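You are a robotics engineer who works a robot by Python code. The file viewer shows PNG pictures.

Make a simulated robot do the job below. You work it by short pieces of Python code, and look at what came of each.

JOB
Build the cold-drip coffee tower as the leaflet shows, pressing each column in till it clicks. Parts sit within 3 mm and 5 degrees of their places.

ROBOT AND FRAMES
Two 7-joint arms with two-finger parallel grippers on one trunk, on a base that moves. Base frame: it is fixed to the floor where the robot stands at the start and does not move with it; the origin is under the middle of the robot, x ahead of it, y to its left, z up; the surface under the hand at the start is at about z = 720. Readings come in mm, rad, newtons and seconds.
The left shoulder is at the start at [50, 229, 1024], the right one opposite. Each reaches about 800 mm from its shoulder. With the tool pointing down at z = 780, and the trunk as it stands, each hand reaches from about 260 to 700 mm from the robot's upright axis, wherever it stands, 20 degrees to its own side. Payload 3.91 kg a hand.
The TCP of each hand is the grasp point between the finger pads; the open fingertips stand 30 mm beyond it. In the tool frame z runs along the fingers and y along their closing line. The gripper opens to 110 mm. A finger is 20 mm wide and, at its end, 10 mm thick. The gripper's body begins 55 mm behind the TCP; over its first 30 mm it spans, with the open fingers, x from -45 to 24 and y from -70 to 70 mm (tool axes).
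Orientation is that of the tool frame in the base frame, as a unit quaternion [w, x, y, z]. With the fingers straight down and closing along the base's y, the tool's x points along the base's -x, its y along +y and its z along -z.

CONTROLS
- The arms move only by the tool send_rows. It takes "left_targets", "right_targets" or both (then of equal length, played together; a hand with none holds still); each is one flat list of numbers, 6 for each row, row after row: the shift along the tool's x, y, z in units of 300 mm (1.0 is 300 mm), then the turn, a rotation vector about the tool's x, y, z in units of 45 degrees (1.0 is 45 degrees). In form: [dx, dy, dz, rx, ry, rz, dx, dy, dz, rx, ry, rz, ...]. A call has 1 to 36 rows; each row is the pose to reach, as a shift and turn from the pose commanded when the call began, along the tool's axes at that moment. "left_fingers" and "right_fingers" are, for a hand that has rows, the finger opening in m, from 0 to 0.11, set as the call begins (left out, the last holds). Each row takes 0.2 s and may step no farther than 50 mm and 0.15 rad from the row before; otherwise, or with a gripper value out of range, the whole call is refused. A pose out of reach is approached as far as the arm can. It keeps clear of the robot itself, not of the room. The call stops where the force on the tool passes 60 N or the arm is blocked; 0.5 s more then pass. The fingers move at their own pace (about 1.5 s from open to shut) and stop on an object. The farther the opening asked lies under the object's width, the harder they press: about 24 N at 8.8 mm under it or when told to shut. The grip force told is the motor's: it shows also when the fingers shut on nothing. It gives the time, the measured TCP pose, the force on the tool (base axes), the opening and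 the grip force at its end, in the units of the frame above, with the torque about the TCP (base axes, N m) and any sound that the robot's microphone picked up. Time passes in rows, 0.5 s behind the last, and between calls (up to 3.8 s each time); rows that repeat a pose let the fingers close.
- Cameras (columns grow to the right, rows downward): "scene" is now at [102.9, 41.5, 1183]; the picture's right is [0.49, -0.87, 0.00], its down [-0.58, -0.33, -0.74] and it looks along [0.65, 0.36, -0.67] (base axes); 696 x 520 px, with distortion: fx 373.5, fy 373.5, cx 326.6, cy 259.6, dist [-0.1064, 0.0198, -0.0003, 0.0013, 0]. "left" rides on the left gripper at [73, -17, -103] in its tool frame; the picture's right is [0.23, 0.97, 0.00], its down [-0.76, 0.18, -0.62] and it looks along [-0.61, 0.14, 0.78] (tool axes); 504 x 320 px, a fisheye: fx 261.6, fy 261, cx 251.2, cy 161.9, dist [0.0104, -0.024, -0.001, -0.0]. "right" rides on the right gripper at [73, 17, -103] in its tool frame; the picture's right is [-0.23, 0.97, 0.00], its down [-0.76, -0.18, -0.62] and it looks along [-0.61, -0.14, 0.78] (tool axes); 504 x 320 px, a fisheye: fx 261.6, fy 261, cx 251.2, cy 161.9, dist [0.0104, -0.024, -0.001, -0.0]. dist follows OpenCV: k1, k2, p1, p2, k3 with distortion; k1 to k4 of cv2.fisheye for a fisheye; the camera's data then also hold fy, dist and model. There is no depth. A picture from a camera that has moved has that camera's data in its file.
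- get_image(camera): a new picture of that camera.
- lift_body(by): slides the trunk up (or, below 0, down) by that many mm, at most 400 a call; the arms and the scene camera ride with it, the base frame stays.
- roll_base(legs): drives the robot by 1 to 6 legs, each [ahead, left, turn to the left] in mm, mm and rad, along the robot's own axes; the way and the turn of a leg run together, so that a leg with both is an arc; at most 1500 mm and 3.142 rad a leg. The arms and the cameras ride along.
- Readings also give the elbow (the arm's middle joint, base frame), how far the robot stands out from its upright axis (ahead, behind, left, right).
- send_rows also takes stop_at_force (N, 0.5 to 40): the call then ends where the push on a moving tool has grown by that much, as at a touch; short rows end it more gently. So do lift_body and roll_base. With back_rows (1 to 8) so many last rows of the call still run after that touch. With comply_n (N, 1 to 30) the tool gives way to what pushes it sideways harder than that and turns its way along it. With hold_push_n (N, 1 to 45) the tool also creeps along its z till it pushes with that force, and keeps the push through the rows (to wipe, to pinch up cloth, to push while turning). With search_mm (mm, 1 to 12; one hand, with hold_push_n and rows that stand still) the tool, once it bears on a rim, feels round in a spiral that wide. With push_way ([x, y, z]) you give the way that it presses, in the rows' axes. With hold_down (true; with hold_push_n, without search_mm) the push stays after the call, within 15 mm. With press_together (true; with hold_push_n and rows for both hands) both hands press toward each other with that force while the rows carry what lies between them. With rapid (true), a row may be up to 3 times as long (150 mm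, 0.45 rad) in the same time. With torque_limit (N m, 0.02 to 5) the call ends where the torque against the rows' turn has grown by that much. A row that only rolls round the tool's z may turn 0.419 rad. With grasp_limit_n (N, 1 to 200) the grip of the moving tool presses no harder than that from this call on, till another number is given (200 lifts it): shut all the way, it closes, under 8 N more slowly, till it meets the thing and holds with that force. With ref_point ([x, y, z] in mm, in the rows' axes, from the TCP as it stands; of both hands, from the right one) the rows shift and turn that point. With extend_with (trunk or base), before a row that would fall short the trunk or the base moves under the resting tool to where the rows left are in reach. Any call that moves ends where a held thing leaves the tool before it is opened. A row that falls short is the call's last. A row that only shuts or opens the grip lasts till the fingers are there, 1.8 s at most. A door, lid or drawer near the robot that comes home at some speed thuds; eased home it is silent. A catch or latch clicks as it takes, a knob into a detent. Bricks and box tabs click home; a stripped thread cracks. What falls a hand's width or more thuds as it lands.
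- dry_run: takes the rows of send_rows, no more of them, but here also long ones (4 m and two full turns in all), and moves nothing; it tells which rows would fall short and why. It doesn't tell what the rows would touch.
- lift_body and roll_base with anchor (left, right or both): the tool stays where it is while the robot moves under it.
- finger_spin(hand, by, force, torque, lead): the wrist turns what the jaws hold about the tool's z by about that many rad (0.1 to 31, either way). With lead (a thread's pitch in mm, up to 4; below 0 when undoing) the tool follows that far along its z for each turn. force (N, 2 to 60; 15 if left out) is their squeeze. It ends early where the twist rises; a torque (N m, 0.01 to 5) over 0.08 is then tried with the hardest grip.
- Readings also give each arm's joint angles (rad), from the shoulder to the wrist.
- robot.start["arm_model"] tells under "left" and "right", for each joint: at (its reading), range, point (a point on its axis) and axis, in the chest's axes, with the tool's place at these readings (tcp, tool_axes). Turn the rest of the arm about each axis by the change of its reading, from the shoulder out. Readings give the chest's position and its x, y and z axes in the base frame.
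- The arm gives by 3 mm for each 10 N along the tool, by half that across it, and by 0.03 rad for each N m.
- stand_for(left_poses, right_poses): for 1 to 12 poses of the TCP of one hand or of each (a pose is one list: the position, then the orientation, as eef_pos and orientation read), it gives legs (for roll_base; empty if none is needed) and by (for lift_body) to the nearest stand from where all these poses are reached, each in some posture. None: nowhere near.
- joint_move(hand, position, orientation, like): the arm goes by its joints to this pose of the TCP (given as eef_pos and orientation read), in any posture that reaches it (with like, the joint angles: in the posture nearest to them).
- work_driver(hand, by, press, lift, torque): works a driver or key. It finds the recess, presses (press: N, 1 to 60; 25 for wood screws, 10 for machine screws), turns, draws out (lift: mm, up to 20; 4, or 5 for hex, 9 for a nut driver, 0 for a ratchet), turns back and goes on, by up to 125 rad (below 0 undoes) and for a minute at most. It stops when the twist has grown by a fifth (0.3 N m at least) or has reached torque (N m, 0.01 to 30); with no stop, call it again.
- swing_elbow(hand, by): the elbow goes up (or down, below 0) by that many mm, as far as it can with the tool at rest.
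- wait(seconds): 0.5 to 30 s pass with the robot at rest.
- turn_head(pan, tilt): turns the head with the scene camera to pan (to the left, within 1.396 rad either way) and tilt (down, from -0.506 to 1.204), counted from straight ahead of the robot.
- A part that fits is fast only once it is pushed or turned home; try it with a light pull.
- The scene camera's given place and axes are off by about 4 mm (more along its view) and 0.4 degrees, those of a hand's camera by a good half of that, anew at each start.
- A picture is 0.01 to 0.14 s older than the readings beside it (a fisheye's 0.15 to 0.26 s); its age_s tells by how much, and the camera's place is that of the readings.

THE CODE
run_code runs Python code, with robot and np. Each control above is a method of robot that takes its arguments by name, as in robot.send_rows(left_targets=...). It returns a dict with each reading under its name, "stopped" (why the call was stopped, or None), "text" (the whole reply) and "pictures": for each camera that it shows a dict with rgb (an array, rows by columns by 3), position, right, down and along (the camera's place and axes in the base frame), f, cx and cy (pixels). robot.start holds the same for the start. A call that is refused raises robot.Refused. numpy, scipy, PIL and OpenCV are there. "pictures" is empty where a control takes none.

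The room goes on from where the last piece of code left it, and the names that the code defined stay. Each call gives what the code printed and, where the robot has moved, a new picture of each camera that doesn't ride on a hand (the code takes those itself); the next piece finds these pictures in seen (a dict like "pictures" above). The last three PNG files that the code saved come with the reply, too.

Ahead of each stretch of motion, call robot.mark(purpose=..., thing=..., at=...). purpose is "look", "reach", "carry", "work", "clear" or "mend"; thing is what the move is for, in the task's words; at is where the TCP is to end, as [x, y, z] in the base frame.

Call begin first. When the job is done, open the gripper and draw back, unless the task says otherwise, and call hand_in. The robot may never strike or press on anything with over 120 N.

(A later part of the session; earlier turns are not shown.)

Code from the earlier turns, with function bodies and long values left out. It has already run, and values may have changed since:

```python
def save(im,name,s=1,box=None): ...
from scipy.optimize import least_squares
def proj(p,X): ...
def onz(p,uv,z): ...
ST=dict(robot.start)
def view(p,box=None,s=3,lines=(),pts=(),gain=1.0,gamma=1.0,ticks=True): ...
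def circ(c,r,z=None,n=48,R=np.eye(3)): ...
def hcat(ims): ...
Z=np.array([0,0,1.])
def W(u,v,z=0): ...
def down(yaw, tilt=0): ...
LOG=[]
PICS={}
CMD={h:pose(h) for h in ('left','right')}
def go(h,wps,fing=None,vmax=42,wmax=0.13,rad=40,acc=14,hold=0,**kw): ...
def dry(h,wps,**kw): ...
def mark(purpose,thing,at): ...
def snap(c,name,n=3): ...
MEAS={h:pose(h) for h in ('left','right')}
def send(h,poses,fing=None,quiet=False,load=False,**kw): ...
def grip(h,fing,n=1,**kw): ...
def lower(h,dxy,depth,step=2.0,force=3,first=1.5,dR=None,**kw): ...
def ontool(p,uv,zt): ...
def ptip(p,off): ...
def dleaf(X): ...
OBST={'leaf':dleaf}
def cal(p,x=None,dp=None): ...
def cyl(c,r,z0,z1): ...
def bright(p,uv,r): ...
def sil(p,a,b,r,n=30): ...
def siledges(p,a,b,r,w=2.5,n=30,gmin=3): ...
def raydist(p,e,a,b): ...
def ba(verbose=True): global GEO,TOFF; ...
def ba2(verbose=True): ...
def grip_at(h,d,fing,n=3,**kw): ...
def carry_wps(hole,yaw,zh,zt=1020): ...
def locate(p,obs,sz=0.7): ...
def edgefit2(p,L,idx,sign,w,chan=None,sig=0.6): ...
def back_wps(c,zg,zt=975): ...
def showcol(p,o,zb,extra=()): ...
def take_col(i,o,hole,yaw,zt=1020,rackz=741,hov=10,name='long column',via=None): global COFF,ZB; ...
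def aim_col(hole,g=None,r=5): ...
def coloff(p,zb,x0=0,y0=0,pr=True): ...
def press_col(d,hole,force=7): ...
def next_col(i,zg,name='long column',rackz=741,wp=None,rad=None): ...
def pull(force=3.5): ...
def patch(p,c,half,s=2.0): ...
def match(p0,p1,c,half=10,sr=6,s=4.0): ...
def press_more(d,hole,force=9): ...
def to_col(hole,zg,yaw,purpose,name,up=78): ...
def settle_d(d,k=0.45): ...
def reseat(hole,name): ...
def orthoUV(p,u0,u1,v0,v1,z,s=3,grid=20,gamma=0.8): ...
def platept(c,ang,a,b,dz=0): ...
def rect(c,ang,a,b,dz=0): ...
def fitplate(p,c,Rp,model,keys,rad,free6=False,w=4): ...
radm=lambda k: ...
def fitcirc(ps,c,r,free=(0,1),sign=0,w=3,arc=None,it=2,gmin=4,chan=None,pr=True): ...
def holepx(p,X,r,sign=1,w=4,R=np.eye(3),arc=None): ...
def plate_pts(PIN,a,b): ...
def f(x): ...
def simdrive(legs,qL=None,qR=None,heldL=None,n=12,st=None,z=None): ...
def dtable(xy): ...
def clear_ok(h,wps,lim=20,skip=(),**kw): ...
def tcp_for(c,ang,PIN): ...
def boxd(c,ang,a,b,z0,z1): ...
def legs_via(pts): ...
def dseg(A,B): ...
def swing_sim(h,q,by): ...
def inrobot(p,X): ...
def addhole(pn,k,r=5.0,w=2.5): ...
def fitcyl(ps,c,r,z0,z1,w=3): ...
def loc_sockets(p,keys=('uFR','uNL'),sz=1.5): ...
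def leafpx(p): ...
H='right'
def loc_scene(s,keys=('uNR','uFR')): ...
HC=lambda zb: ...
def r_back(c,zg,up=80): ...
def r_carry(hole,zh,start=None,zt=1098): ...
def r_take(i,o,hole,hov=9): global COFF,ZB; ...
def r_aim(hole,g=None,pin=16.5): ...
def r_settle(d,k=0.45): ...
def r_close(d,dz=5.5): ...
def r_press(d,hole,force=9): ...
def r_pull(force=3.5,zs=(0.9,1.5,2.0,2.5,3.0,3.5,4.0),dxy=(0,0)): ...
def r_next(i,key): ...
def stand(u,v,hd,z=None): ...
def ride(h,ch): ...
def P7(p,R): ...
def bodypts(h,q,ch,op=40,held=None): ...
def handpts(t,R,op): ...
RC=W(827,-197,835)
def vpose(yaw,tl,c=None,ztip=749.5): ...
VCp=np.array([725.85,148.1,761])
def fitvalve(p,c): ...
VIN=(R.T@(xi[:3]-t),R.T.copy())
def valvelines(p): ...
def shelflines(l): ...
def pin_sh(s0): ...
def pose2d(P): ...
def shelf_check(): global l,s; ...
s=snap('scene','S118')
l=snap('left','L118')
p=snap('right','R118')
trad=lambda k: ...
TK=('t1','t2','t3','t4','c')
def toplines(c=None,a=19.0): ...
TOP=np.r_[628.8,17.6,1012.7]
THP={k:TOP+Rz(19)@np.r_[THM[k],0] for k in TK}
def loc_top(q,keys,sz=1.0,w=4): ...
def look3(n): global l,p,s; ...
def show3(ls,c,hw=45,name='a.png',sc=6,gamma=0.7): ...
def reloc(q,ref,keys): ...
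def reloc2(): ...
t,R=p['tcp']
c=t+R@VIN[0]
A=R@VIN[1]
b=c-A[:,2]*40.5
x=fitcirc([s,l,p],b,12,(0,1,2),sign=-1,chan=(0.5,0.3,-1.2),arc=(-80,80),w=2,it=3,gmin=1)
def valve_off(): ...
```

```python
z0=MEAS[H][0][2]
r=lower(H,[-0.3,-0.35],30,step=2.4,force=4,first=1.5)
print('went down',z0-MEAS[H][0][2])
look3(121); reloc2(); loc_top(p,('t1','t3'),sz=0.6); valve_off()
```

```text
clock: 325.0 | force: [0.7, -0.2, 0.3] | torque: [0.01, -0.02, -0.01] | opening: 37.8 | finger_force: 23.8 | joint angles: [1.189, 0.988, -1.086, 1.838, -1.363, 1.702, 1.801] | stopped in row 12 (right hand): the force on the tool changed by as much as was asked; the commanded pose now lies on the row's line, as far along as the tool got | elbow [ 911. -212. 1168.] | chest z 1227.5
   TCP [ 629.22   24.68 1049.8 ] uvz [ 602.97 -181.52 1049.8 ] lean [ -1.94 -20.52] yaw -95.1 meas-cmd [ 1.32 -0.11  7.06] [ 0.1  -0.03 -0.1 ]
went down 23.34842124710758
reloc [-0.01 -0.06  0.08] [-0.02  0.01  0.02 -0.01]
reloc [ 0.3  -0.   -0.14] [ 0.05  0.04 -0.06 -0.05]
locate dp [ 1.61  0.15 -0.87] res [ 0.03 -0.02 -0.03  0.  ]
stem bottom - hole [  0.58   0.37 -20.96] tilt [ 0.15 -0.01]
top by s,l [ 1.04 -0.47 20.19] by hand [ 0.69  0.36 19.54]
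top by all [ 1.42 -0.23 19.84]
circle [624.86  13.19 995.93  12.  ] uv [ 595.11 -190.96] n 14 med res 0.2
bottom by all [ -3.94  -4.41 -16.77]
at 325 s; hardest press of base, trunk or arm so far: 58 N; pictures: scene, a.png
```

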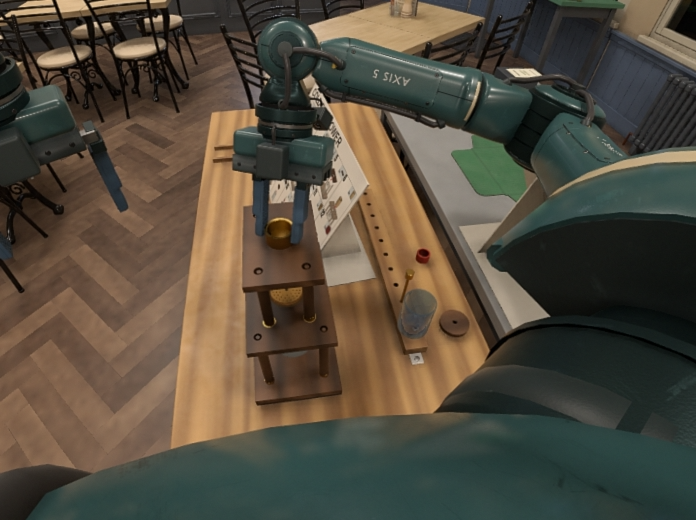

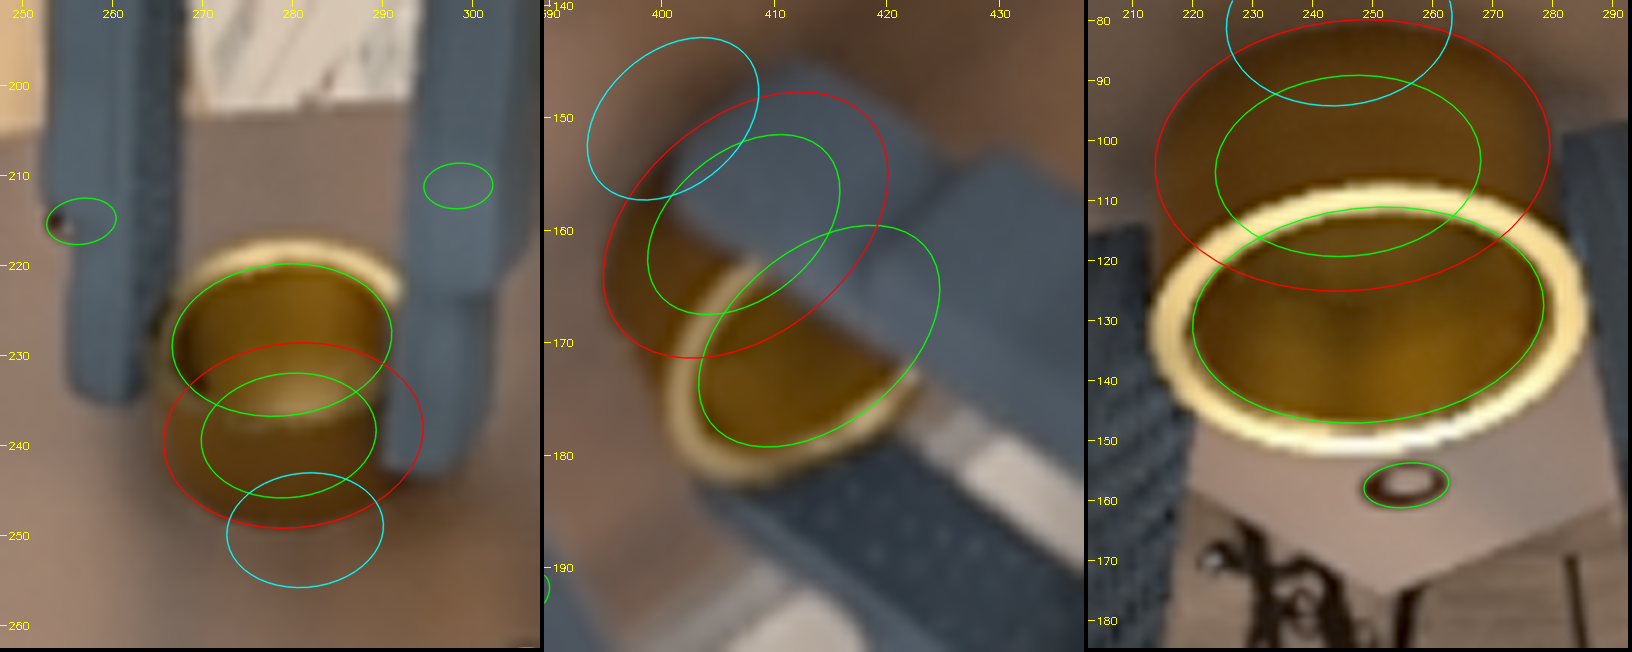

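```python
q=PICS['R113']; t,R=q['tcp']; c=t+R@VIN[0]; A=R@VIN[1]
for dep in (12,14,16,18):
    uv=proj(q,circ(c-A[:,2]*dep,15.85,R=A)); print(dep,uv[:,1].max())
x=fitcirc([q],c-Z*15,15.85,(2,),sign=-1,arc=(130,230),w=3,it=3,gmin=1); print('depth',c[2]-x[2])
q0=PICS['R110']; x0_=fitcirc([q0],VCp-Z*15,15.85,(2,),sign=-1,arc=(130,230),w=3,it=3,gmin=1); print('depth',761-x0_[2])
SE=W(914.4,-1.3,743)
vis=[]
for k,q in PICS.items():
    uv=proj(q,SE)
    if 10<uv[0]<q['rgb'].shape[1]-10 and 10<uv[1]<(200 if q['cam']!='scene' else 500): vis.append((round(np.linalg.norm(q['position']-SE)/q['f'],2),k,uv.round()))
print(sorted(vis,key=lambda a:a[0])[:14])
ims=[]
for k in ('S107','S114','S121','L118','L115','S1'):
    q=PICS[k]; uv=proj(q,SE-Z*10)
    if 10<uv[0]<q['rgb'].shape[1]-10 and 10<uv[1]<q['rgb'].shape[0]-10:
        ims.append(view(q,(uv[0]-13,uv[1]-13,uv[0]+13,uv[1]+13),12,[circ(SE,14),(circ(SE-Z*23,14),2)],gamma=0.7,ticks=False))
save(hcat(ims),'a.png')
save(view(PICS['R113'],(205,55,295,160),8,[circ(x[:3],15.85)],gamma=0.7),'b.png')
```

```text
12 130.93217689019056
14 128.3912692361572
16 125.88832888408581
18 123.42295628913513
circle [ 740.32   91.32 1085.13   15.85] uv [ 729.72 -154.68] n 13 med res 0.11
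depth 14.807548296226742
circle [725.85 148.1  746.02  15.85] uv [734.52 -96.28] n 12 med res 0.29
depth 14.97945267423404
[(np.float64(0.92), 'L20', array([381.,  22.])), (np.float64(0.93), 'L21', array([382.,  21.])), (np.float64(1.02), 'L25', array([418.,  42.])), (np.float64(1.2), 'L19', array([351.,  11.])), (np.float64(1.78), 'L17', array([449., 197.])), (np.float64(1.8), 'L42', array([481.,  17.])), (np.float64(1.81), 'L7', array([448., 196.])), (np.float64(1.81), 'L8', array([448., 195.])), (np.float64(1.84), 'L16', array([441., 184.])), (np.float64(1.86), 'L41', array([472.,  15.])), (np.float64(1.88), 'L30', array([278., 111.])), (np.float64(1.88), 'L40', array([470.,  16.])), (np.float64(2.08), 'S7', array([189., 220.])), (np.float64(2.17), 'S8', array([195., 241.]))]
at 325 s; hardest press of base, trunk or arm so far: 58 N; pictures: a.png, b.png
```

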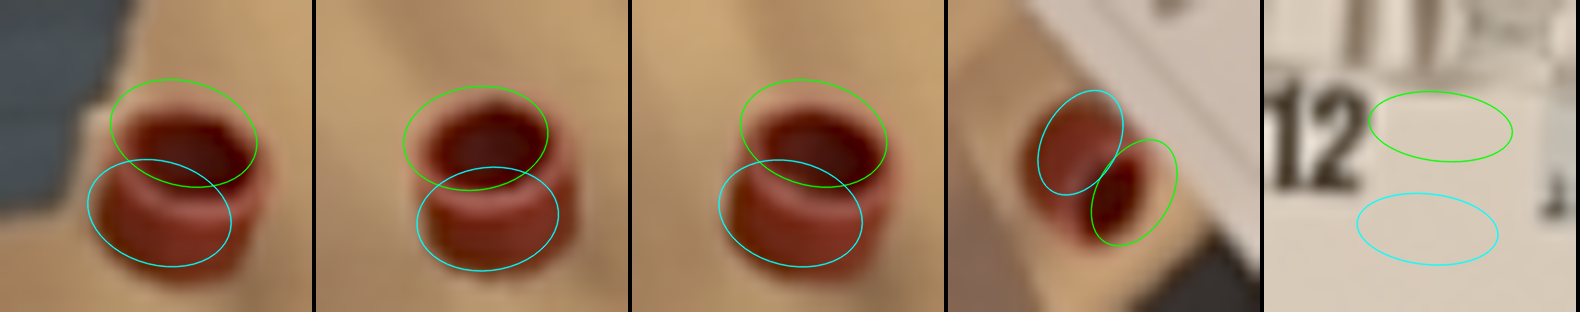

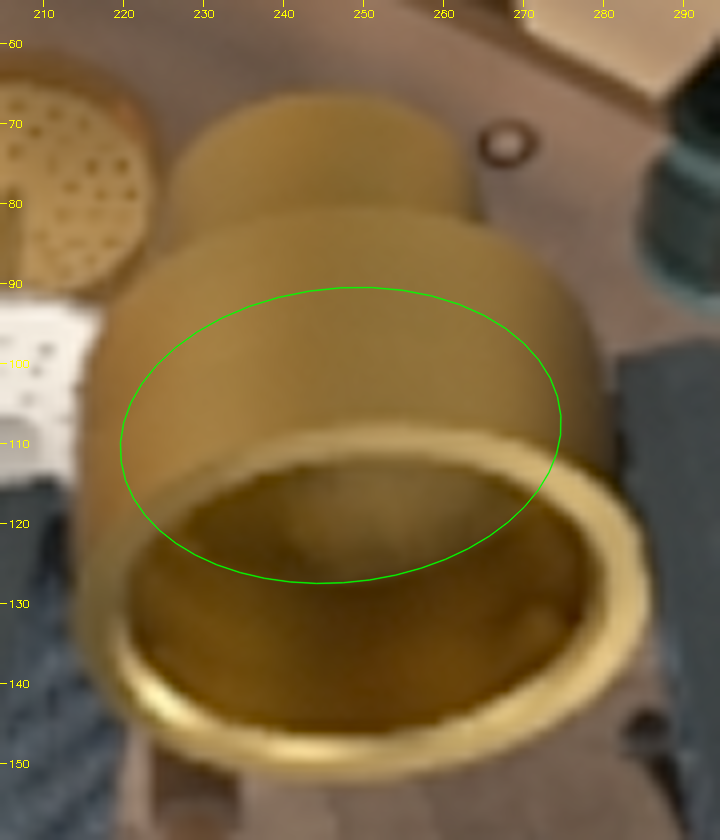

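```python
VTOP=TOP+[0.6,0,20]
OBST['valve']=cyl(TOP,19.3,1012,1033)
SE=W(915.5,-4,742); RD=down(-71)
pc,Rc=CMD[H]
wp=[(pc+Z*22,Rc),pc+Z*50,W(790,-130,1075),(np.r_[SE[:2],900],RD),(np.r_[SE[:2],742+30+10],RD)]
rads=[0,22,90,60]
assert clear_ok(H,wp,15,skip=('fing-valve','fing-top'),op=50,rad=rads)
dry(H,wp+[np.r_[SE[:2],762]],rad=rads+[0])
mark('clear','valve',pc+Z*50)
grip(H,50); assert ST['right_opening']>46
mark('reach','seal ring',np.r_[SE[:2],765])
r=go(H,wp,fing=44,rad=rads,hold=1); assert not r['stopped']
look3(122); reloc2()
xv=fitcirc([s,l],VTOP,15.85,(0,1,2),sign=1,w=2,it=3); print(xv[:3]-TOP)
save(hcat([view(p,(190,40,310,160),7,[circ(SE,15),(circ(SE-Z*22,15),2)],gamma=0.7),view(s,(255,205,305,255),10,[circ(xv[:3],15.85)],gamma=0.7)]),'a.png')
```

```text
dry 17 every row is in reach
   clearance [('fing-uNL', (29, 0)), ('fing-table', (29, 16)), ('fing-rackbar', (29, 16)), ('fing-uFR', (30, 0))] joint margin [1.69 1.07 1.3  0.62 1.26 0.19 1.16]
dry 18 every row is in reach
clock: 325.5 | force: [0.3, -0.2, -1.2] | mean force: [0.28, 0.3, 0.37] | torque: [-0.02, 0.01, -0.03] | opening: 50.1 | finger_force: 0.1 | joint angles: [1.19, 0.984, -1.086, 1.834, -1.363, 1.702, 1.803] | elbow [ 911. -213. 1168.] | chest z 1227.5
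   TCP [ 628.34   24.51 1049.75] uvz [ 602.08 -181.4  1049.75] lean [ -1.95 -20.67] yaw -94.9 meas-cmd [-0.88 -0.17 -0.04] [-0.16  0.06  0.12]
clock: 329.3 | force: [-0.6, -0.3, 0.7] | torque: [0.0, -0.02, 0.0] | opening: 43.8 | finger_force: 0.1 | joint angles: [0.764, 1.121, -1.253, 0.908, -1.569, 1.038, 0.267] | elbow [ 965. -256. 1124.] | chest z 1228.9
   TCP [866.61 295.15 781.55] uvz [915.49  -3.08 781.55] lean [ 0.09 -0.14] yaw -71.0 meas-cmd [-0.31  0.87 -0.45] [-0.14 -0.09 -0.02]
reloc [ 0.03 -0.05  0.03] [-0.01 -0.01  0.01  0.01]
reloc [0.45 0.07 0.07] [ 0.06  0.01 -0.07 -0.01]
circle [ 629.36   17.29 1032.96   15.85] uv [ 600.7  -188.56] n 144 med res 0.31
[ 0.56 -0.31 20.26]
at 329 s; hardest press of base, trunk or arm so far: 58 N; pictures: scene, a.png
```

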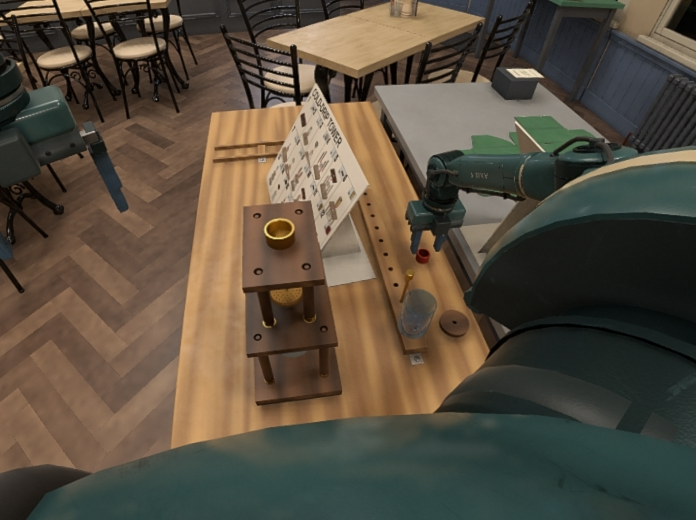

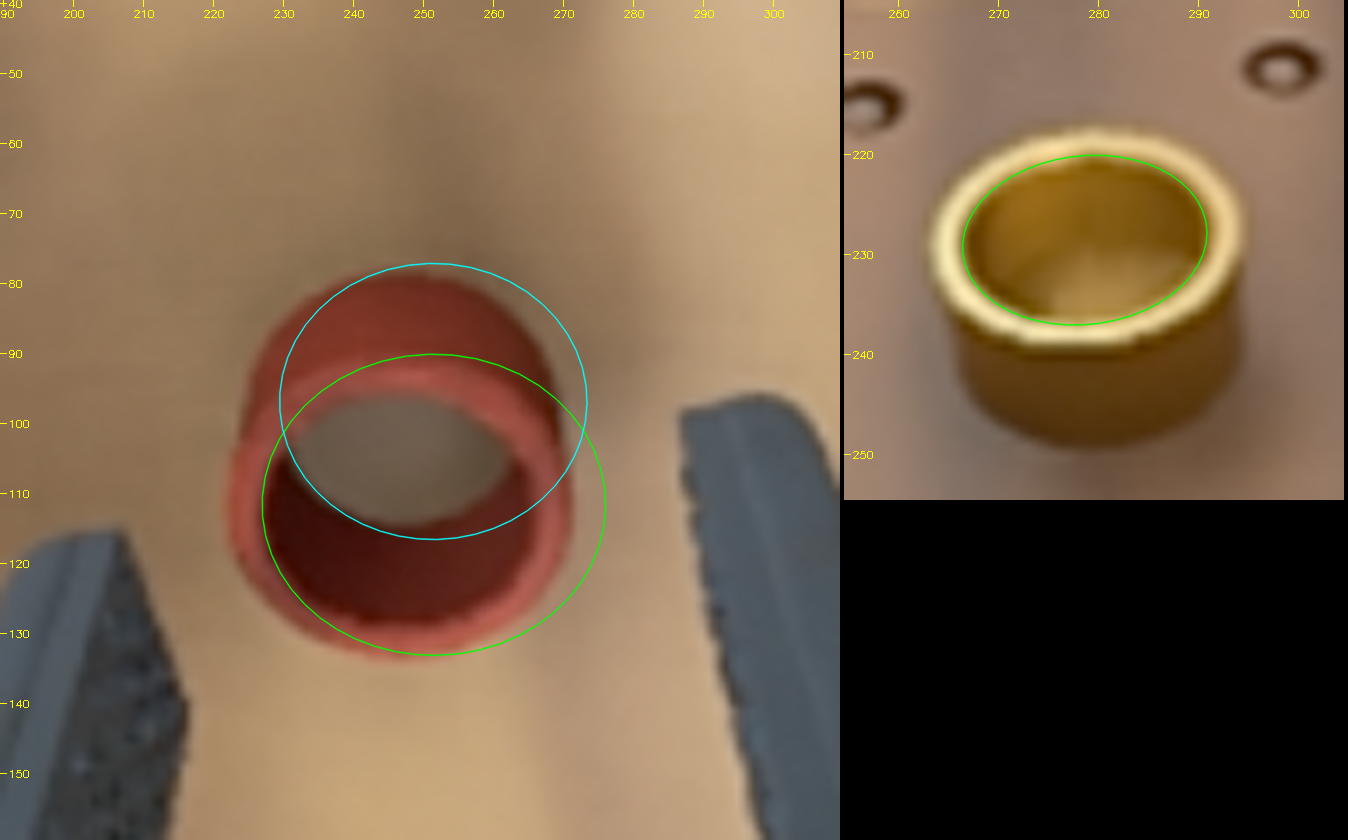

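```python
RED=(1,-1.3,0)
c0=onz(p,(246.7,98),720)
xb=fitcirc([p],c0,15,(0,1),sign=-1,chan=RED,arc=(-80,80),w=3,it=3)
xb2=fitcirc([p],xb[:3],11.7,(0,1),sign=1,chan=RED,arc=(125,235),w=3,it=3)
xt=fitcirc([p],np.r_[xb[:2],741],15,(2,3),sign=-1,chan=RED,arc=(90,270),w=3,it=3)
xt2=fitcirc([p],np.r_[xb[:2],xt[2]],11.7,(2,3),sign=1,chan=(1,0,0),w=3,it=3)
xt3=fitcirc([p],xt2[:3],11.7,(0,1,3),sign=1,chan=(1,0,0),w=3,it=3)
save(view(p,(210,65,285,145),11,[circ(xt[:3],xt[3]),circ(xt2[:3],xt2[3]),(circ(xb[:3],15),2),(circ(xb[:3],xt2[3]),2)],gamma=0.7),'a.png')
print(p['tcp'][0],MEAS[H][0],CMD[H][0])
```

```text
circle [863.95 293.12 720.    15.  ] uv [912.31  -4.12] n 32 med res 0.1
circle [863.91 292.34 720.    11.7 ] uv [912.02  -4.85] n 22 med res 0.1
circle [863.95 293.12 740.88  15.3 ] uv [912.31  -4.12] n 36 med res 0.09
circle [863.95 293.12 741.33  12.1 ] uv [912.31  -4.12] n 72 med res 0.25
circle [863.93 293.13 741.33  12.09] uv [912.3   -4.11] n 72 med res 0.22
[866.33 294.99 781.69] [866.61 295.15 781.55] [866.77 294.71 781.77]
at 329 s; hardest press of base, trunk or arm so far: 58 N; pictures: a.png
```

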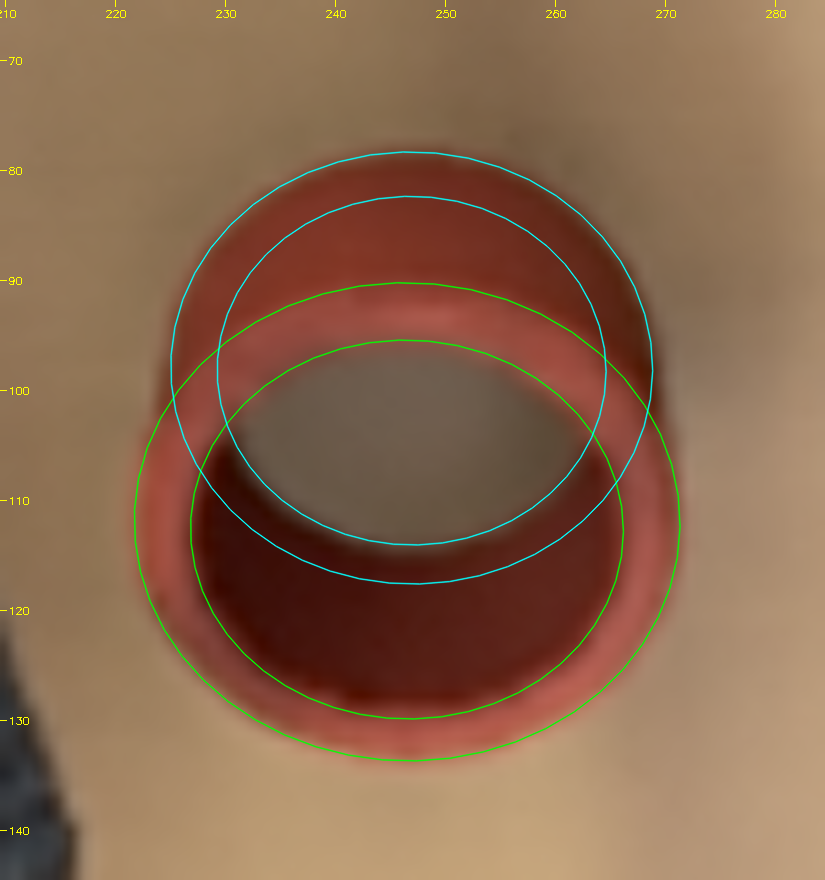

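```python
SEp=np.array([863.93,293.05,741.3])
d=SEp-ptip(p,[0,-0.7,22.5]); e=MEAS[H][0]-LOG[-1]['cmd'][1][0]
pc,Rc=CMD[H]; tg=pc+d+0.3*e; print(d,tg)
r=go(H,[np.r_[tg[:2],pc[2]-7],tg],vmax=8,acc=5,rad=3,hold=1)
p=snap('right','R123')
def fitseal(p,c):
    x=fitcirc([p],c,12.05,(0,1),sign=1,chan=(1,0,0),w=4,it=3,pr=False)
    x=fitcirc([p],x[:3],12.05,(0,1,2),sign=1,chan=(1,0,0),w=2,it=2,pr=False)
    xb=fitcirc([p],x[:3]-Z*21.3,15.05,(0,1),sign=-1,chan=RED,arc=(-80,80),w=3,it=3,pr=False)
    t,R=p['tcp']; print('seal top in tool',R.T@(x[:3]-t),'bottom',R.T@(xb[:3]-t),'z',x[2]); return x,xb
x,xb=fitseal(p,SEp)
save(view(p,(190,65,310,165),8,[circ(x[:3],12.05),(circ(xb[:3],15),2)],gamma=0.7),'a.png')
```

```text
[ -1.77  -1.66 -17.89] [864.91 293.31 763.75]
clock: 330.4 | force: [0.7, -0.3, 0.1] | torque: [0.01, 0.02, 0.02] | opening: 43.8 | finger_force: 0.0 | joint angles: [0.749, 1.072, -1.253, 0.838, -1.562, 1.016, 0.237] | elbow [ 955. -255. 1111.] | chest z 1228.9
   TCP [864.2  293.85 763.35] uvz [912.79  -3.52 763.35] lean [ 0.1  -0.14] yaw -71.0 meas-cmd [-0.7   0.54 -0.4 ] [-0.07 -0.06  0.04]
seal top in tool [ 0.36  0.96 21.58] bottom [ 0.13  0.75 42.88] z 741.3150006645319
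at 330 s; hardest press of base, trunk or arm so far: 58 N; pictures: scene, a.png
```

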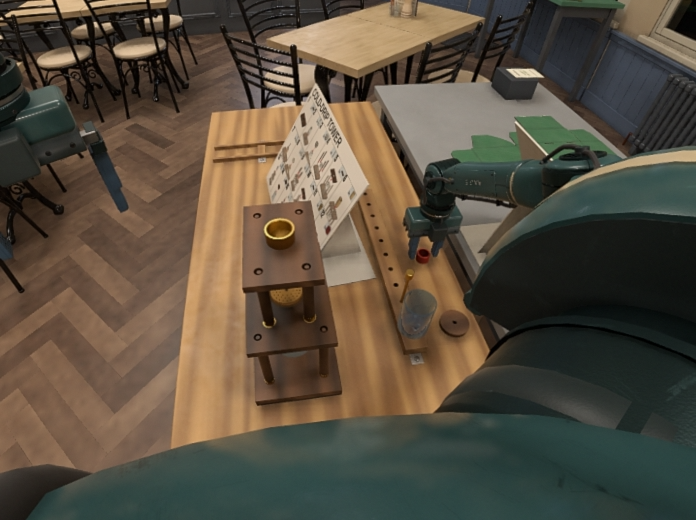

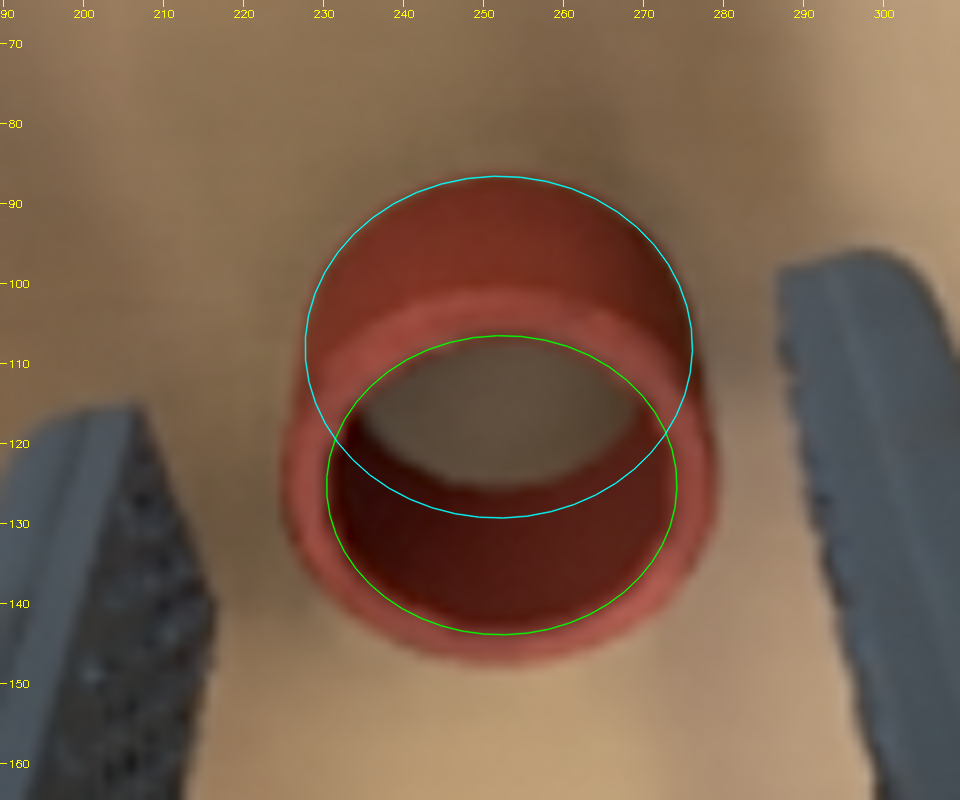

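```python
pc,Rc=CMD[H]
send(H,[(pc+Rc@[0.2,1.0,0]+Z*0.5,Rc)]*3,0,load=True)
assert 27<ST['right_opening']<32
g=snap('right','R124'); x,xb=fitseal(g,x[:3]); t,R=g['tcp']; SIN=R.T@(x[:3]-t); SINB=R.T@(xb[:3]-t)
VTOP=TOP+[0.56,-0.3,20.2]
pc,Rc=CMD[H]
tt=VTOP+[-2.0,-0.5,9]-RD@SINB
wp=[(pc+Z*130,RD),W(835,-110,1085),np.r_[tt[:2],1118],(tt,RD)]
rads=[60,90,25]
HSE=([[0,0,28],[0,0,30]],15)
assert clear_ok(H,wp,4,skip=('held-table',),op=30,held=HSE,rad=rads)
mark('carry','seal ring',tt-Z*24)
r=go(H,wp,rad=rads,hold=1); assert not r['stopped']
def seallines(p):
    t,R=p['tcp']; return [(circ(t+R@SIN,12.05,R=R),1),(circ(t+R@SINB,15.05,R=R),2)]
look3(125); reloc2()
for k in TK: print(k,proj(p,THP[k]))
show3(toplines()[:4]+[circ(VTOP,15.85),circ(VTOP,19.3)]+seallines(p),TOP+Z*35,hw=35,sc=8)
```

```text
clock: 331.1 | force: [-0.3, 0.3, 0.1] | mean force: [0.01, 0.14, 0.53] | torque: [0.05, -0.01, -0.01] | opening: 29.8 | finger_force: 24.4 | joint angles: [0.747, 1.079, -1.251, 0.843, -1.56, 1.016, 0.236] | elbow [ 956. -255. 1115.] | chest z 1228.9
   TCP [865.42 295.33 765.3 ] uvz [914.43  -2.51 765.3 ] lean [ 0.06 -0.15] yaw -71.0 meas-cmd [-0.13  1.33  1.19] [-0.06  0.   -0.05]
seal top in tool [-0.25 -0.21 21.17] bottom [-0.59 -0.64 42.47] z 744.5383529210951
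dry 18 every row is in reach
   clearance [('held-valve', (6, 17)), ('fing-valve', (18, 17)), ('fing-table', (19, 0)), ('held-top', (26, 17))] joint margin [1.65 0.98 1.31 0.47 1.24 0.05 1.39]
clock: 335.1 | force: [0.1, 0.0, -0.6] | torque: [-0.03, 0.0, -0.04] | opening: 29.8 | finger_force: 23.5 | joint angles: [1.51, 0.955, -1.333, 2.019, -1.517, 1.756, 1.604] | elbow [ 892. -199. 1221.] | chest z 1225.8
   TCP [ 627.61   16.7  1084.68] uvz [ 598.85 -188.54 1084.68] lean [ 0.05 -0.19] yaw -71.1 meas-cmd [-0.16 -0.87  0.31] [-0.19 -0.05 -0.05]
reloc [ 0.04 -0.02  0.01] [-0.    0.04  0.   -0.04]
reloc [0.6  0.02 0.06] [ 0.03  0.05 -0.03 -0.04]
t1 [192.16  32.01]
t2 [232.79 153.57]
t3 [303.92 140.44]
t4 [281.98  10.67]
c [254.09  89.91]
at 335 s; hardest press of base, trunk or arm so far: 58 N; pictures: scene, a.png
```

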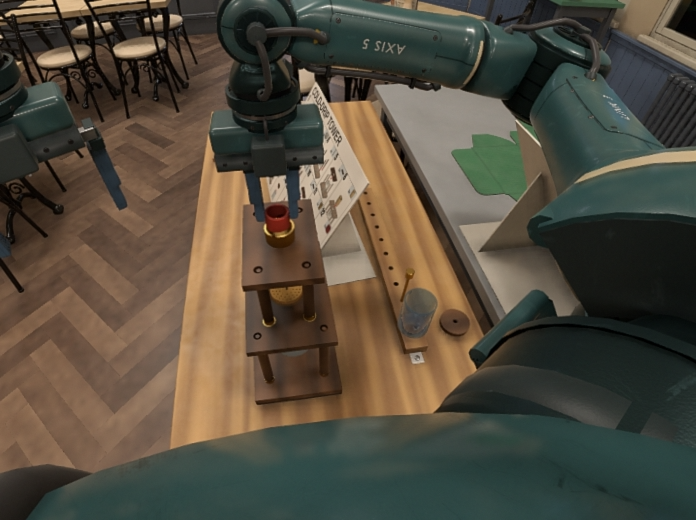

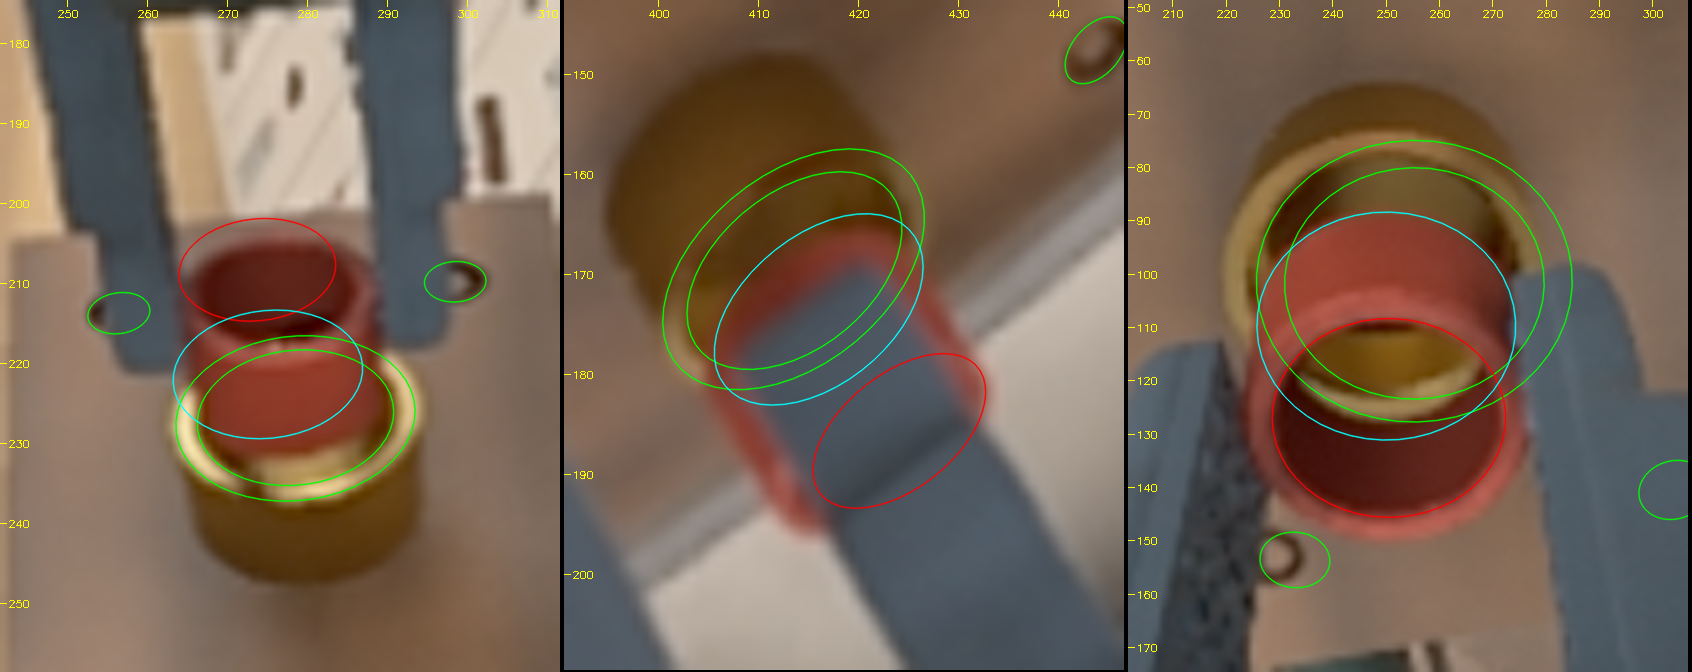

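```python
def loc_hand(keys=('t1','t2','t4'),d0=(3,0,0),sz=1.5):
    cal(p,None,np.array(d0,float)); obs=[(THP[k],holepx(p,THP[k],trad(k)+0.15,w=4)[0]) for k in keys]; return locate(p,obs,sz)
def seal_off():
    dp=loc_hand()
    t,R=p['tcp']; c=t+R@SIN; b=t+R@SINB
    xv=fitcirc([p],VTOP,15.85,(0,1),sign=1,arc=(-80,80),w=2,it=3,pr=False); xo=fitcirc([p],VTOP,19.1,(0,1),sign=-1,arc=(-85,85),w=2,it=3,pr=False)
    print('cup by hand',xv[:3]-VTOP,xo[:3]-VTOP,'seal by hand',c-VTOP,b-VTOP)
    x=fitcirc([s,p],c,12.05,(0,1,2),sign=1,chan=(1,0,0),w=2.5,it=3,pr=False); print('top by s,p',x[:3]-VTOP)
    x2=fitcirc([s,l,p],b,15.05,(0,1,2),sign=-1,chan=RED,arc=(-75,75),w=2.5,it=3,pr=False); print('bottom by all',x2[:3]-VTOP)
    x3=fitcirc([s,l],b,15.05,(0,1,2),sign=-1,chan=RED,arc=(-75,75),w=2.5,it=3,pr=False); print('bottom by s,l',x3[:3]-VTOP)
    show3([circ(VTOP,15.85),(circ(x[:3],12.05),1),(circ(x2[:3],15.05),2)],TOP+Z*35,hw=30,sc=9)
seal_off()
```

```text
locate dp [3.93 0.02 0.44] res [-0.05  0.19  0.66  0.01 -0.15 -0.21]
cup by hand [0.42 1.69 0.  ] [-0.02  0.85  0.  ] seal by hand [ 0.89 -0.55 31.62] [ 0.61 -1.09 10.32]
top by s,p [ 0.49 -0.38 32.36]
bottom by all [ 0.65 -2.12  7.67]
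bottom by s,l [ 0.97 -2.16  7.68]
at 335 s; hardest press of base, trunk or arm so far: 58 N; pictures: a.png
```

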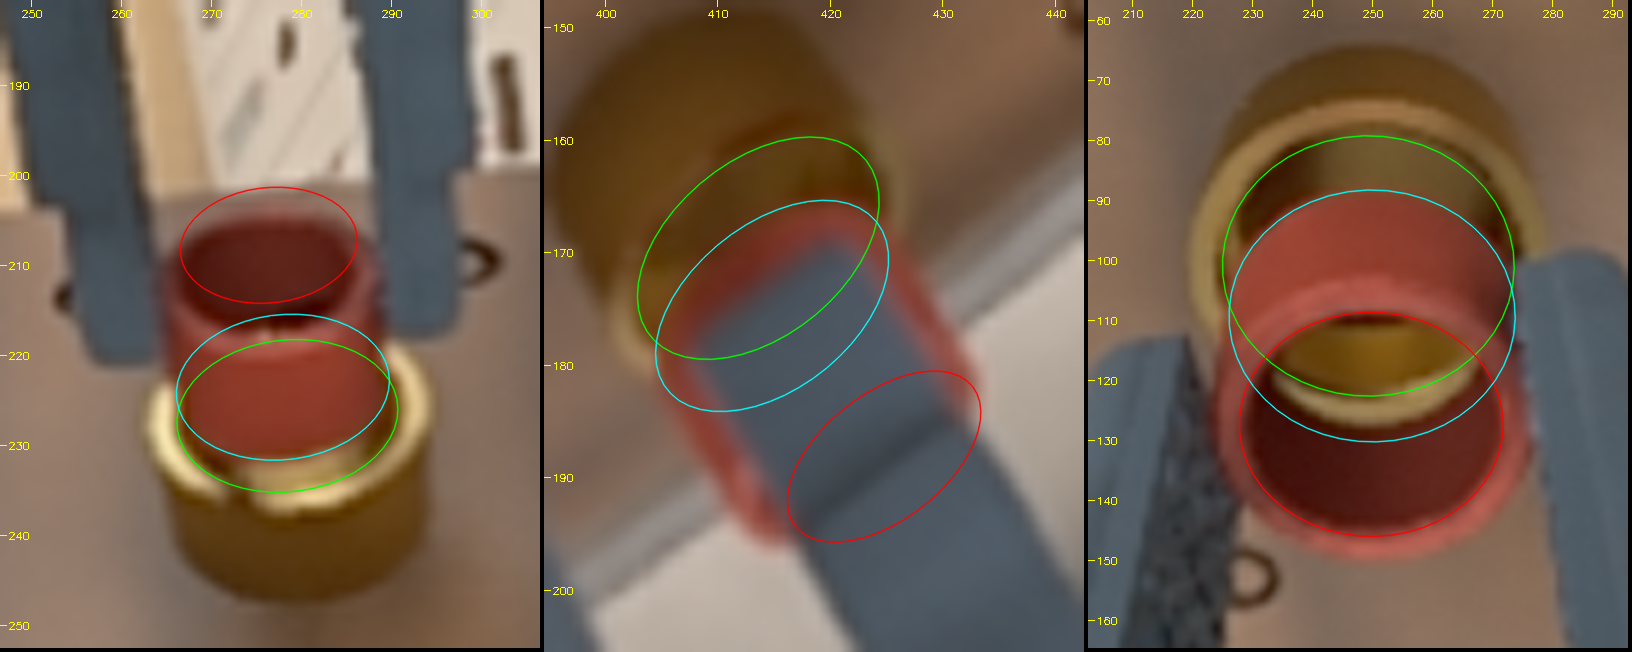

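```python
r_close([-0.6,1.75],5.0)
look3(126); reloc2()
def seal_off():
    dp=loc_hand(('t1','t4'),sz=1.5)
    t,R=p['tcp']; c=t+R@SIN; b=t+R@SINB
    xv=fitcirc([p],VTOP,15.85,(0,1,3),sign=1,arc=(-85,85),w=2,it=3,pr=False); xo=fitcirc([p],VTOP,19.1,(0,1),sign=-1,arc=(-85,85),w=2,it=3,pr=False)
    print('cup by hand',xv[:3]-VTOP,xv[3],xo[:3]-VTOP,'seal by hand',c-VTOP,b-VTOP)
    x2=fitcirc([s,l,p],b,15.05,(0,1,2),sign=-1,chan=RED,arc=(-75,75),w=2.5,it=3,pr=False); print('bottom by all',x2[:3]-VTOP)
    x3=fitcirc([s,l],b,15.05,(0,1,2),sign=-1,chan=RED,arc=(-75,75),w=2.5,it=3,pr=False); print('bottom by s,l',x3[:3]-VTOP)
    x=fitcirc([s,p],x2[:3]+Z*21.3,12.05,(0,1,2),sign=1,chan=(1,0,0),w=2.5,it=3,pr=False); print('top by s,p',x[:3]-VTOP)
    show3([circ(VTOP,15.85),(circ(x[:3],12.05),1),(circ(x2[:3],15.05),2)],TOP+Z*35,hw=30,sc=9)
seal_off()
```

```text
clock: 335.9 | force: [-0.1, 0.0, 0.3] | torque: [0.0, -0.01, 0.01] | opening: 29.8 | finger_force: 24.4 | joint angles: [1.499, 0.956, -1.337, 2.018, -1.529, 1.747, 1.597] | elbow [ 896. -198. 1217.] | chest z 1225.8
   TCP [ 628.07   19.42 1079.58] uvz [ 600.17 -186.11 1079.58] lean [ 0.1  -0.11] yaw -71.0 meas-cmd [0.93 0.32 0.13] [-0.06 -0.09  0.05]
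reloc [-0.01 -0.05 -0.05] [ 0.01  0.04 -0.01 -0.03]
reloc [ 0.37  0.07 -0.  ] [ 0.06  0.02 -0.07 -0.02]
locate dp [ 2.09 -0.55 -0.07] res [ 0.04  0.14 -0.02 -0.14]
cup by hand [0.13 0.57 0.  ] 16.77257353401839 [-0.18  0.72  0.  ] seal by hand [ 0.09  0.95 25.72] [-0.17  0.44  4.42]
bottom by all [ 0.11 -0.4   2.29]
bottom by s,l [ 0.47 -1.29  3.03]
top by s,p [ 0.06 -0.68 23.22]
at 336 s; hardest press of base, trunk or arm so far: 58 N; pictures: scene, a.png
```

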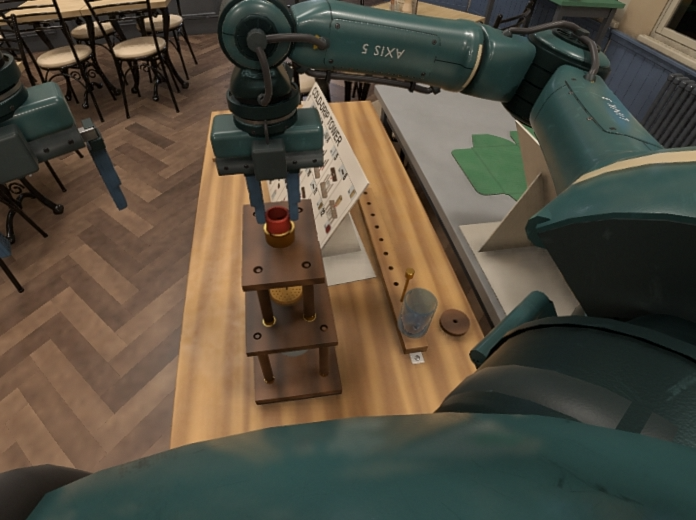

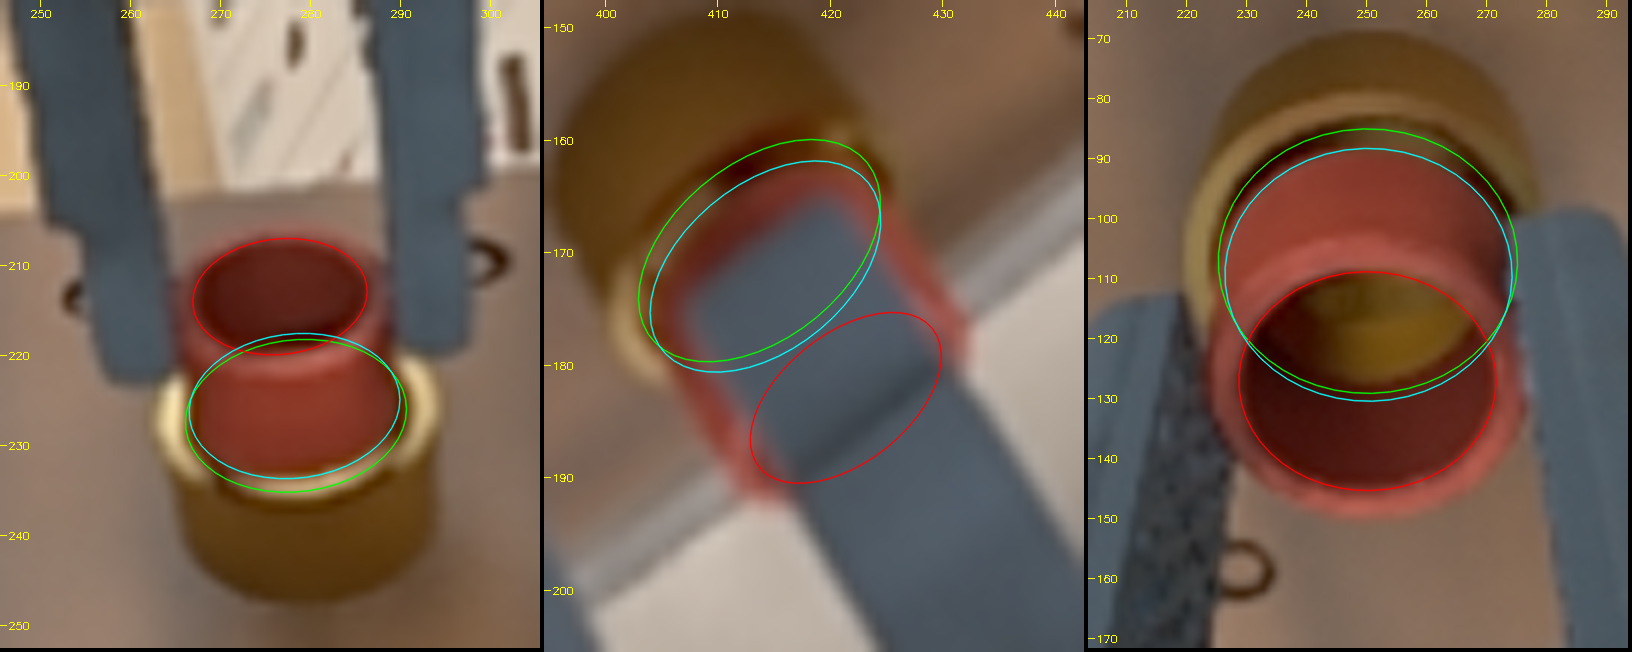

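```python
z0=MEAS[H][0][2]
r=lower(H,[0.15,0.65],21,step=2.2,force=3,first=1.2)
print('went down',z0-MEAS[H][0][2])
look3(127); reloc2(); dp=loc_hand(('t1','t4'),d0=(2,0,0),sz=1.5)
t,R=p['tcp']; c=t+R@SIN; print(c-VTOP)
x=fitcirc([s,p],c-Z*1.5,12.05,(0,1,2),sign=1,chan=(1,0,0),w=2.5,it=3,pr=False); print('top by s,p',x[:3]-VTOP)
show3([circ(VTOP,19.1),(circ(x[:3],12.05),1)],TOP+Z*25,hw=30,sc=9)
```

```text
clock: 338.2 | force: [0.0, 0.5, 0.8] | torque: [0.0, -0.01, -0.01] | opening: 29.8 | finger_force: 24.2 | joint angles: [1.468, 0.96, -1.353, 2.019, -1.564, 1.717, 1.592] | stopped in row 9 (right hand): the force on the tool changed by as much as was asked; the commanded pose now lies on the row's line, as far along as the tool got | elbow [ 899. -198. 1210.] | chest z 1225.8
   TCP [ 627.39   19.37 1063.62] uvz [ 599.52 -185.94 1063.62] lean [-0.02 -0.11] yaw -71.0 meas-cmd [-0.08 -0.45  5.15] [-0.05  0.05  0.02]
went down 15.95679070160304
reloc [0.1  0.04 0.01] [ 0.    0.03 -0.   -0.03]
reloc [ 0.27  0.2  -0.16] [ 0.07  0.04 -0.08 -0.05]
locate dp [2.07 0.47 0.13] res [ 0.04  0.15 -0.02 -0.15]
[-0.33  2.07  9.01]
top by s,p [-0.36  0.81  7.06]
at 338 s; hardest press of base, trunk or arm so far: 58 N; pictures: scene, a.png
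```

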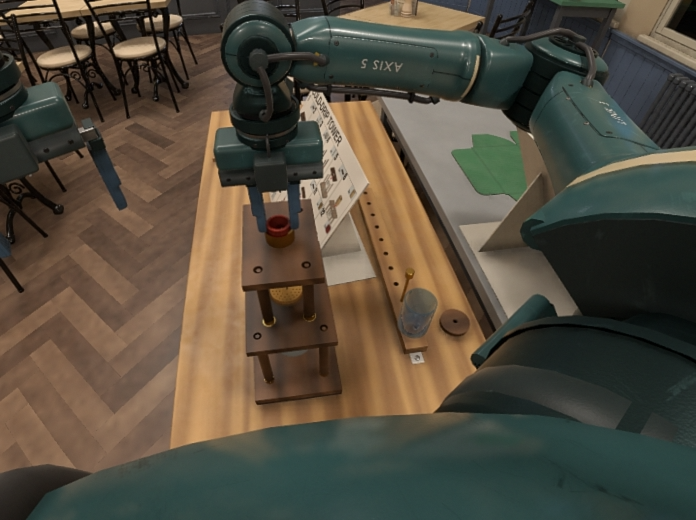

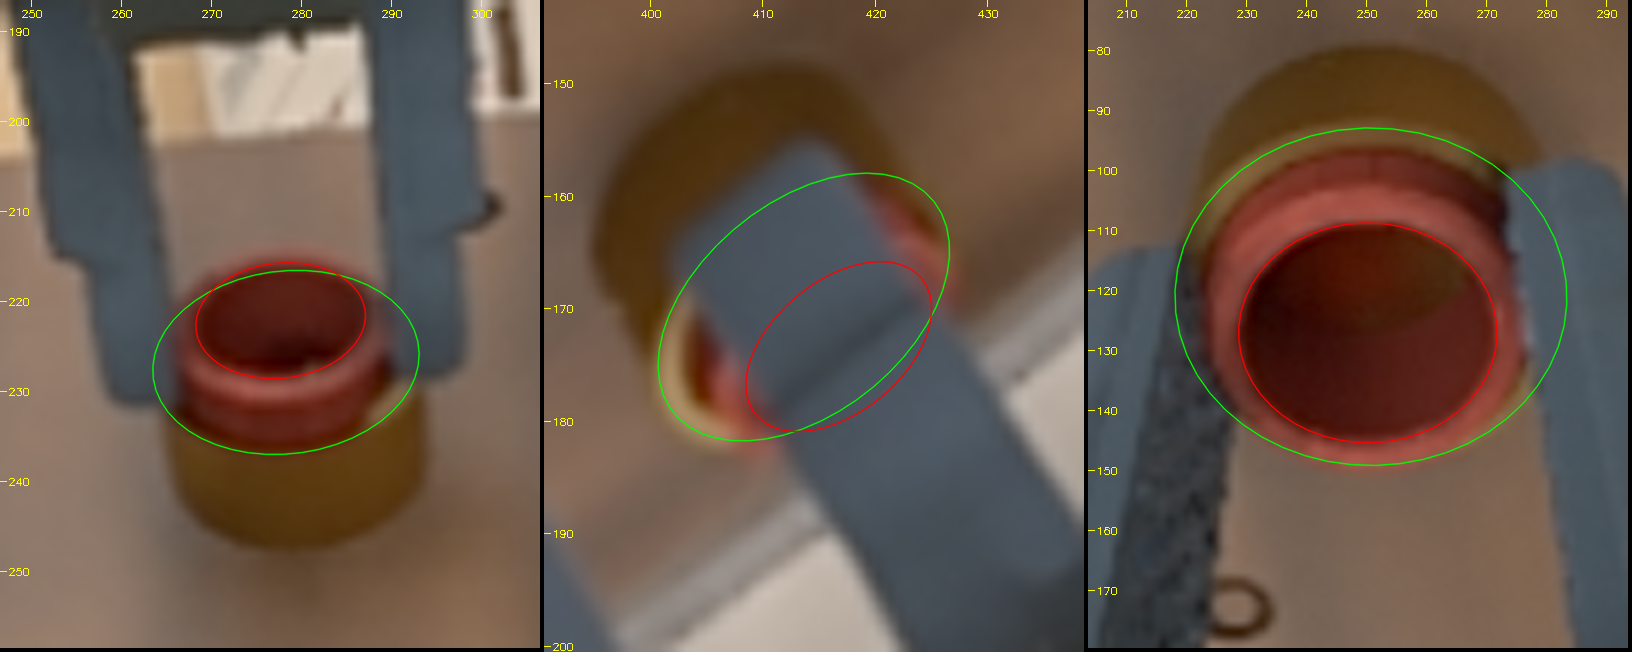

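```python
OBST['valve']=cyl(TOP,19.3,1012,1040)
pc,Rc=CMD[H]; RCh=RC+[-1.5,0,0]
wp=[(pc+Z*18,RD),pc+Z*40,W(790,-190,1085),(np.r_[RCh[:2],960],RD),(np.r_[RCh[:2],876],RD)]
rads=[0,18,80,40]
assert clear_ok(H,wp,8,skip=('fing-valve',),op=76,rad=rads)
dry(H,wp+[np.r_[RCh[:2],830]],rad=rads+[0])
mark('clear','seal ring',pc+Z*40)
send(H,[(pc+Z*0.8,Rc)]*2,42,load=True); assert ST['right_opening']>38
mark('reach','reservoir',np.r_[RCh[:2],833])
r=go(H,wp,fing=76,rad=rads,hold=1); assert not r['stopped']
look3(128); reloc2()
xs_=fitcirc([s,l],VTOP+Z*6.5,12.05,(0,1,2),sign=1,chan=(1,0,0),w=2,it=3); print(xs_[:3]-VTOP)
ls=[circ(VTOP,19.1),(circ(xs_[:3],12.05),1)]
save(hcat([view(s,(255,205,305,255),10,ls,gamma=0.7),view(l,(388,140,438,190),10,ls,gamma=0.7)]),'b.png')
save(view(p,(170,20,330,170),6,[circ(RC,28.3),(circ(np.r_[RC[:2],741],11),2)],gamma=0.9),'a.png')
```

```text
dry 13 every row is in reach
   clearance [('fing-reserv', (12, 12)), ('fing-top', (25, 0)), ('fing-uNL', (47, 0)), ('fing-uFL', (47, 0))] joint margin [1.44 0.84 0.85 0.25 0.97 0.22 1.4 ]
dry 15 every row is in reach
clock: 339.0 | force: [-0.5, -0.3, 0.4] | torque: [-0.02, -0.03, -0.01] | opening: 41.7 | finger_force: 0.1 | joint angles: [1.47, 0.96, -1.351, 2.019, -1.56, 1.719, 1.592] | elbow [ 896. -202. 1212.] | chest z 1225.8
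   TCP [ 627.59   18.62 1064.72] uvz [ 599.46 -186.72 1064.72] lean [ 0.11 -0.16] yaw -71.0 meas-cmd [ 0.2  -0.75  0.29] [-0.05 -0.13 -0.03]
clock: 342.0 | force: [-0.4, 0.5, 0.2] | torque: [0.0, 0.0, 0.01] | opening: 75.5 | finger_force: 0.1 | joint angles: [1.016, 1.607, -1.618, 2.11, -1.895, 1.052, 1.127] | elbow [1050. -323. 1221.] | chest z 1225.8
   TCP [844.47  84.02 876.65] uvz [ 825.81 -195.49  876.65] lean [0.09 0.16] yaw -70.9 meas-cmd [-0.11  1.04  0.65] [ 0.16 -0.09  0.05]
reloc [-0.01 -0.04 -0.05] [ 0.01  0.04 -0.01 -0.04]
reloc [0.41 0.05 0.09] [ 0.05  0.01 -0.06 -0.  ]
circle [ 628.92   17.97 1038.47   12.05] uv [ 600.51 -187.77] n 144 med res 0.25
[-0.44  0.67  5.57]
at 342 s; hardest press of base, trunk or arm so far: 58 N; pictures: scene, b.png, a.png
```

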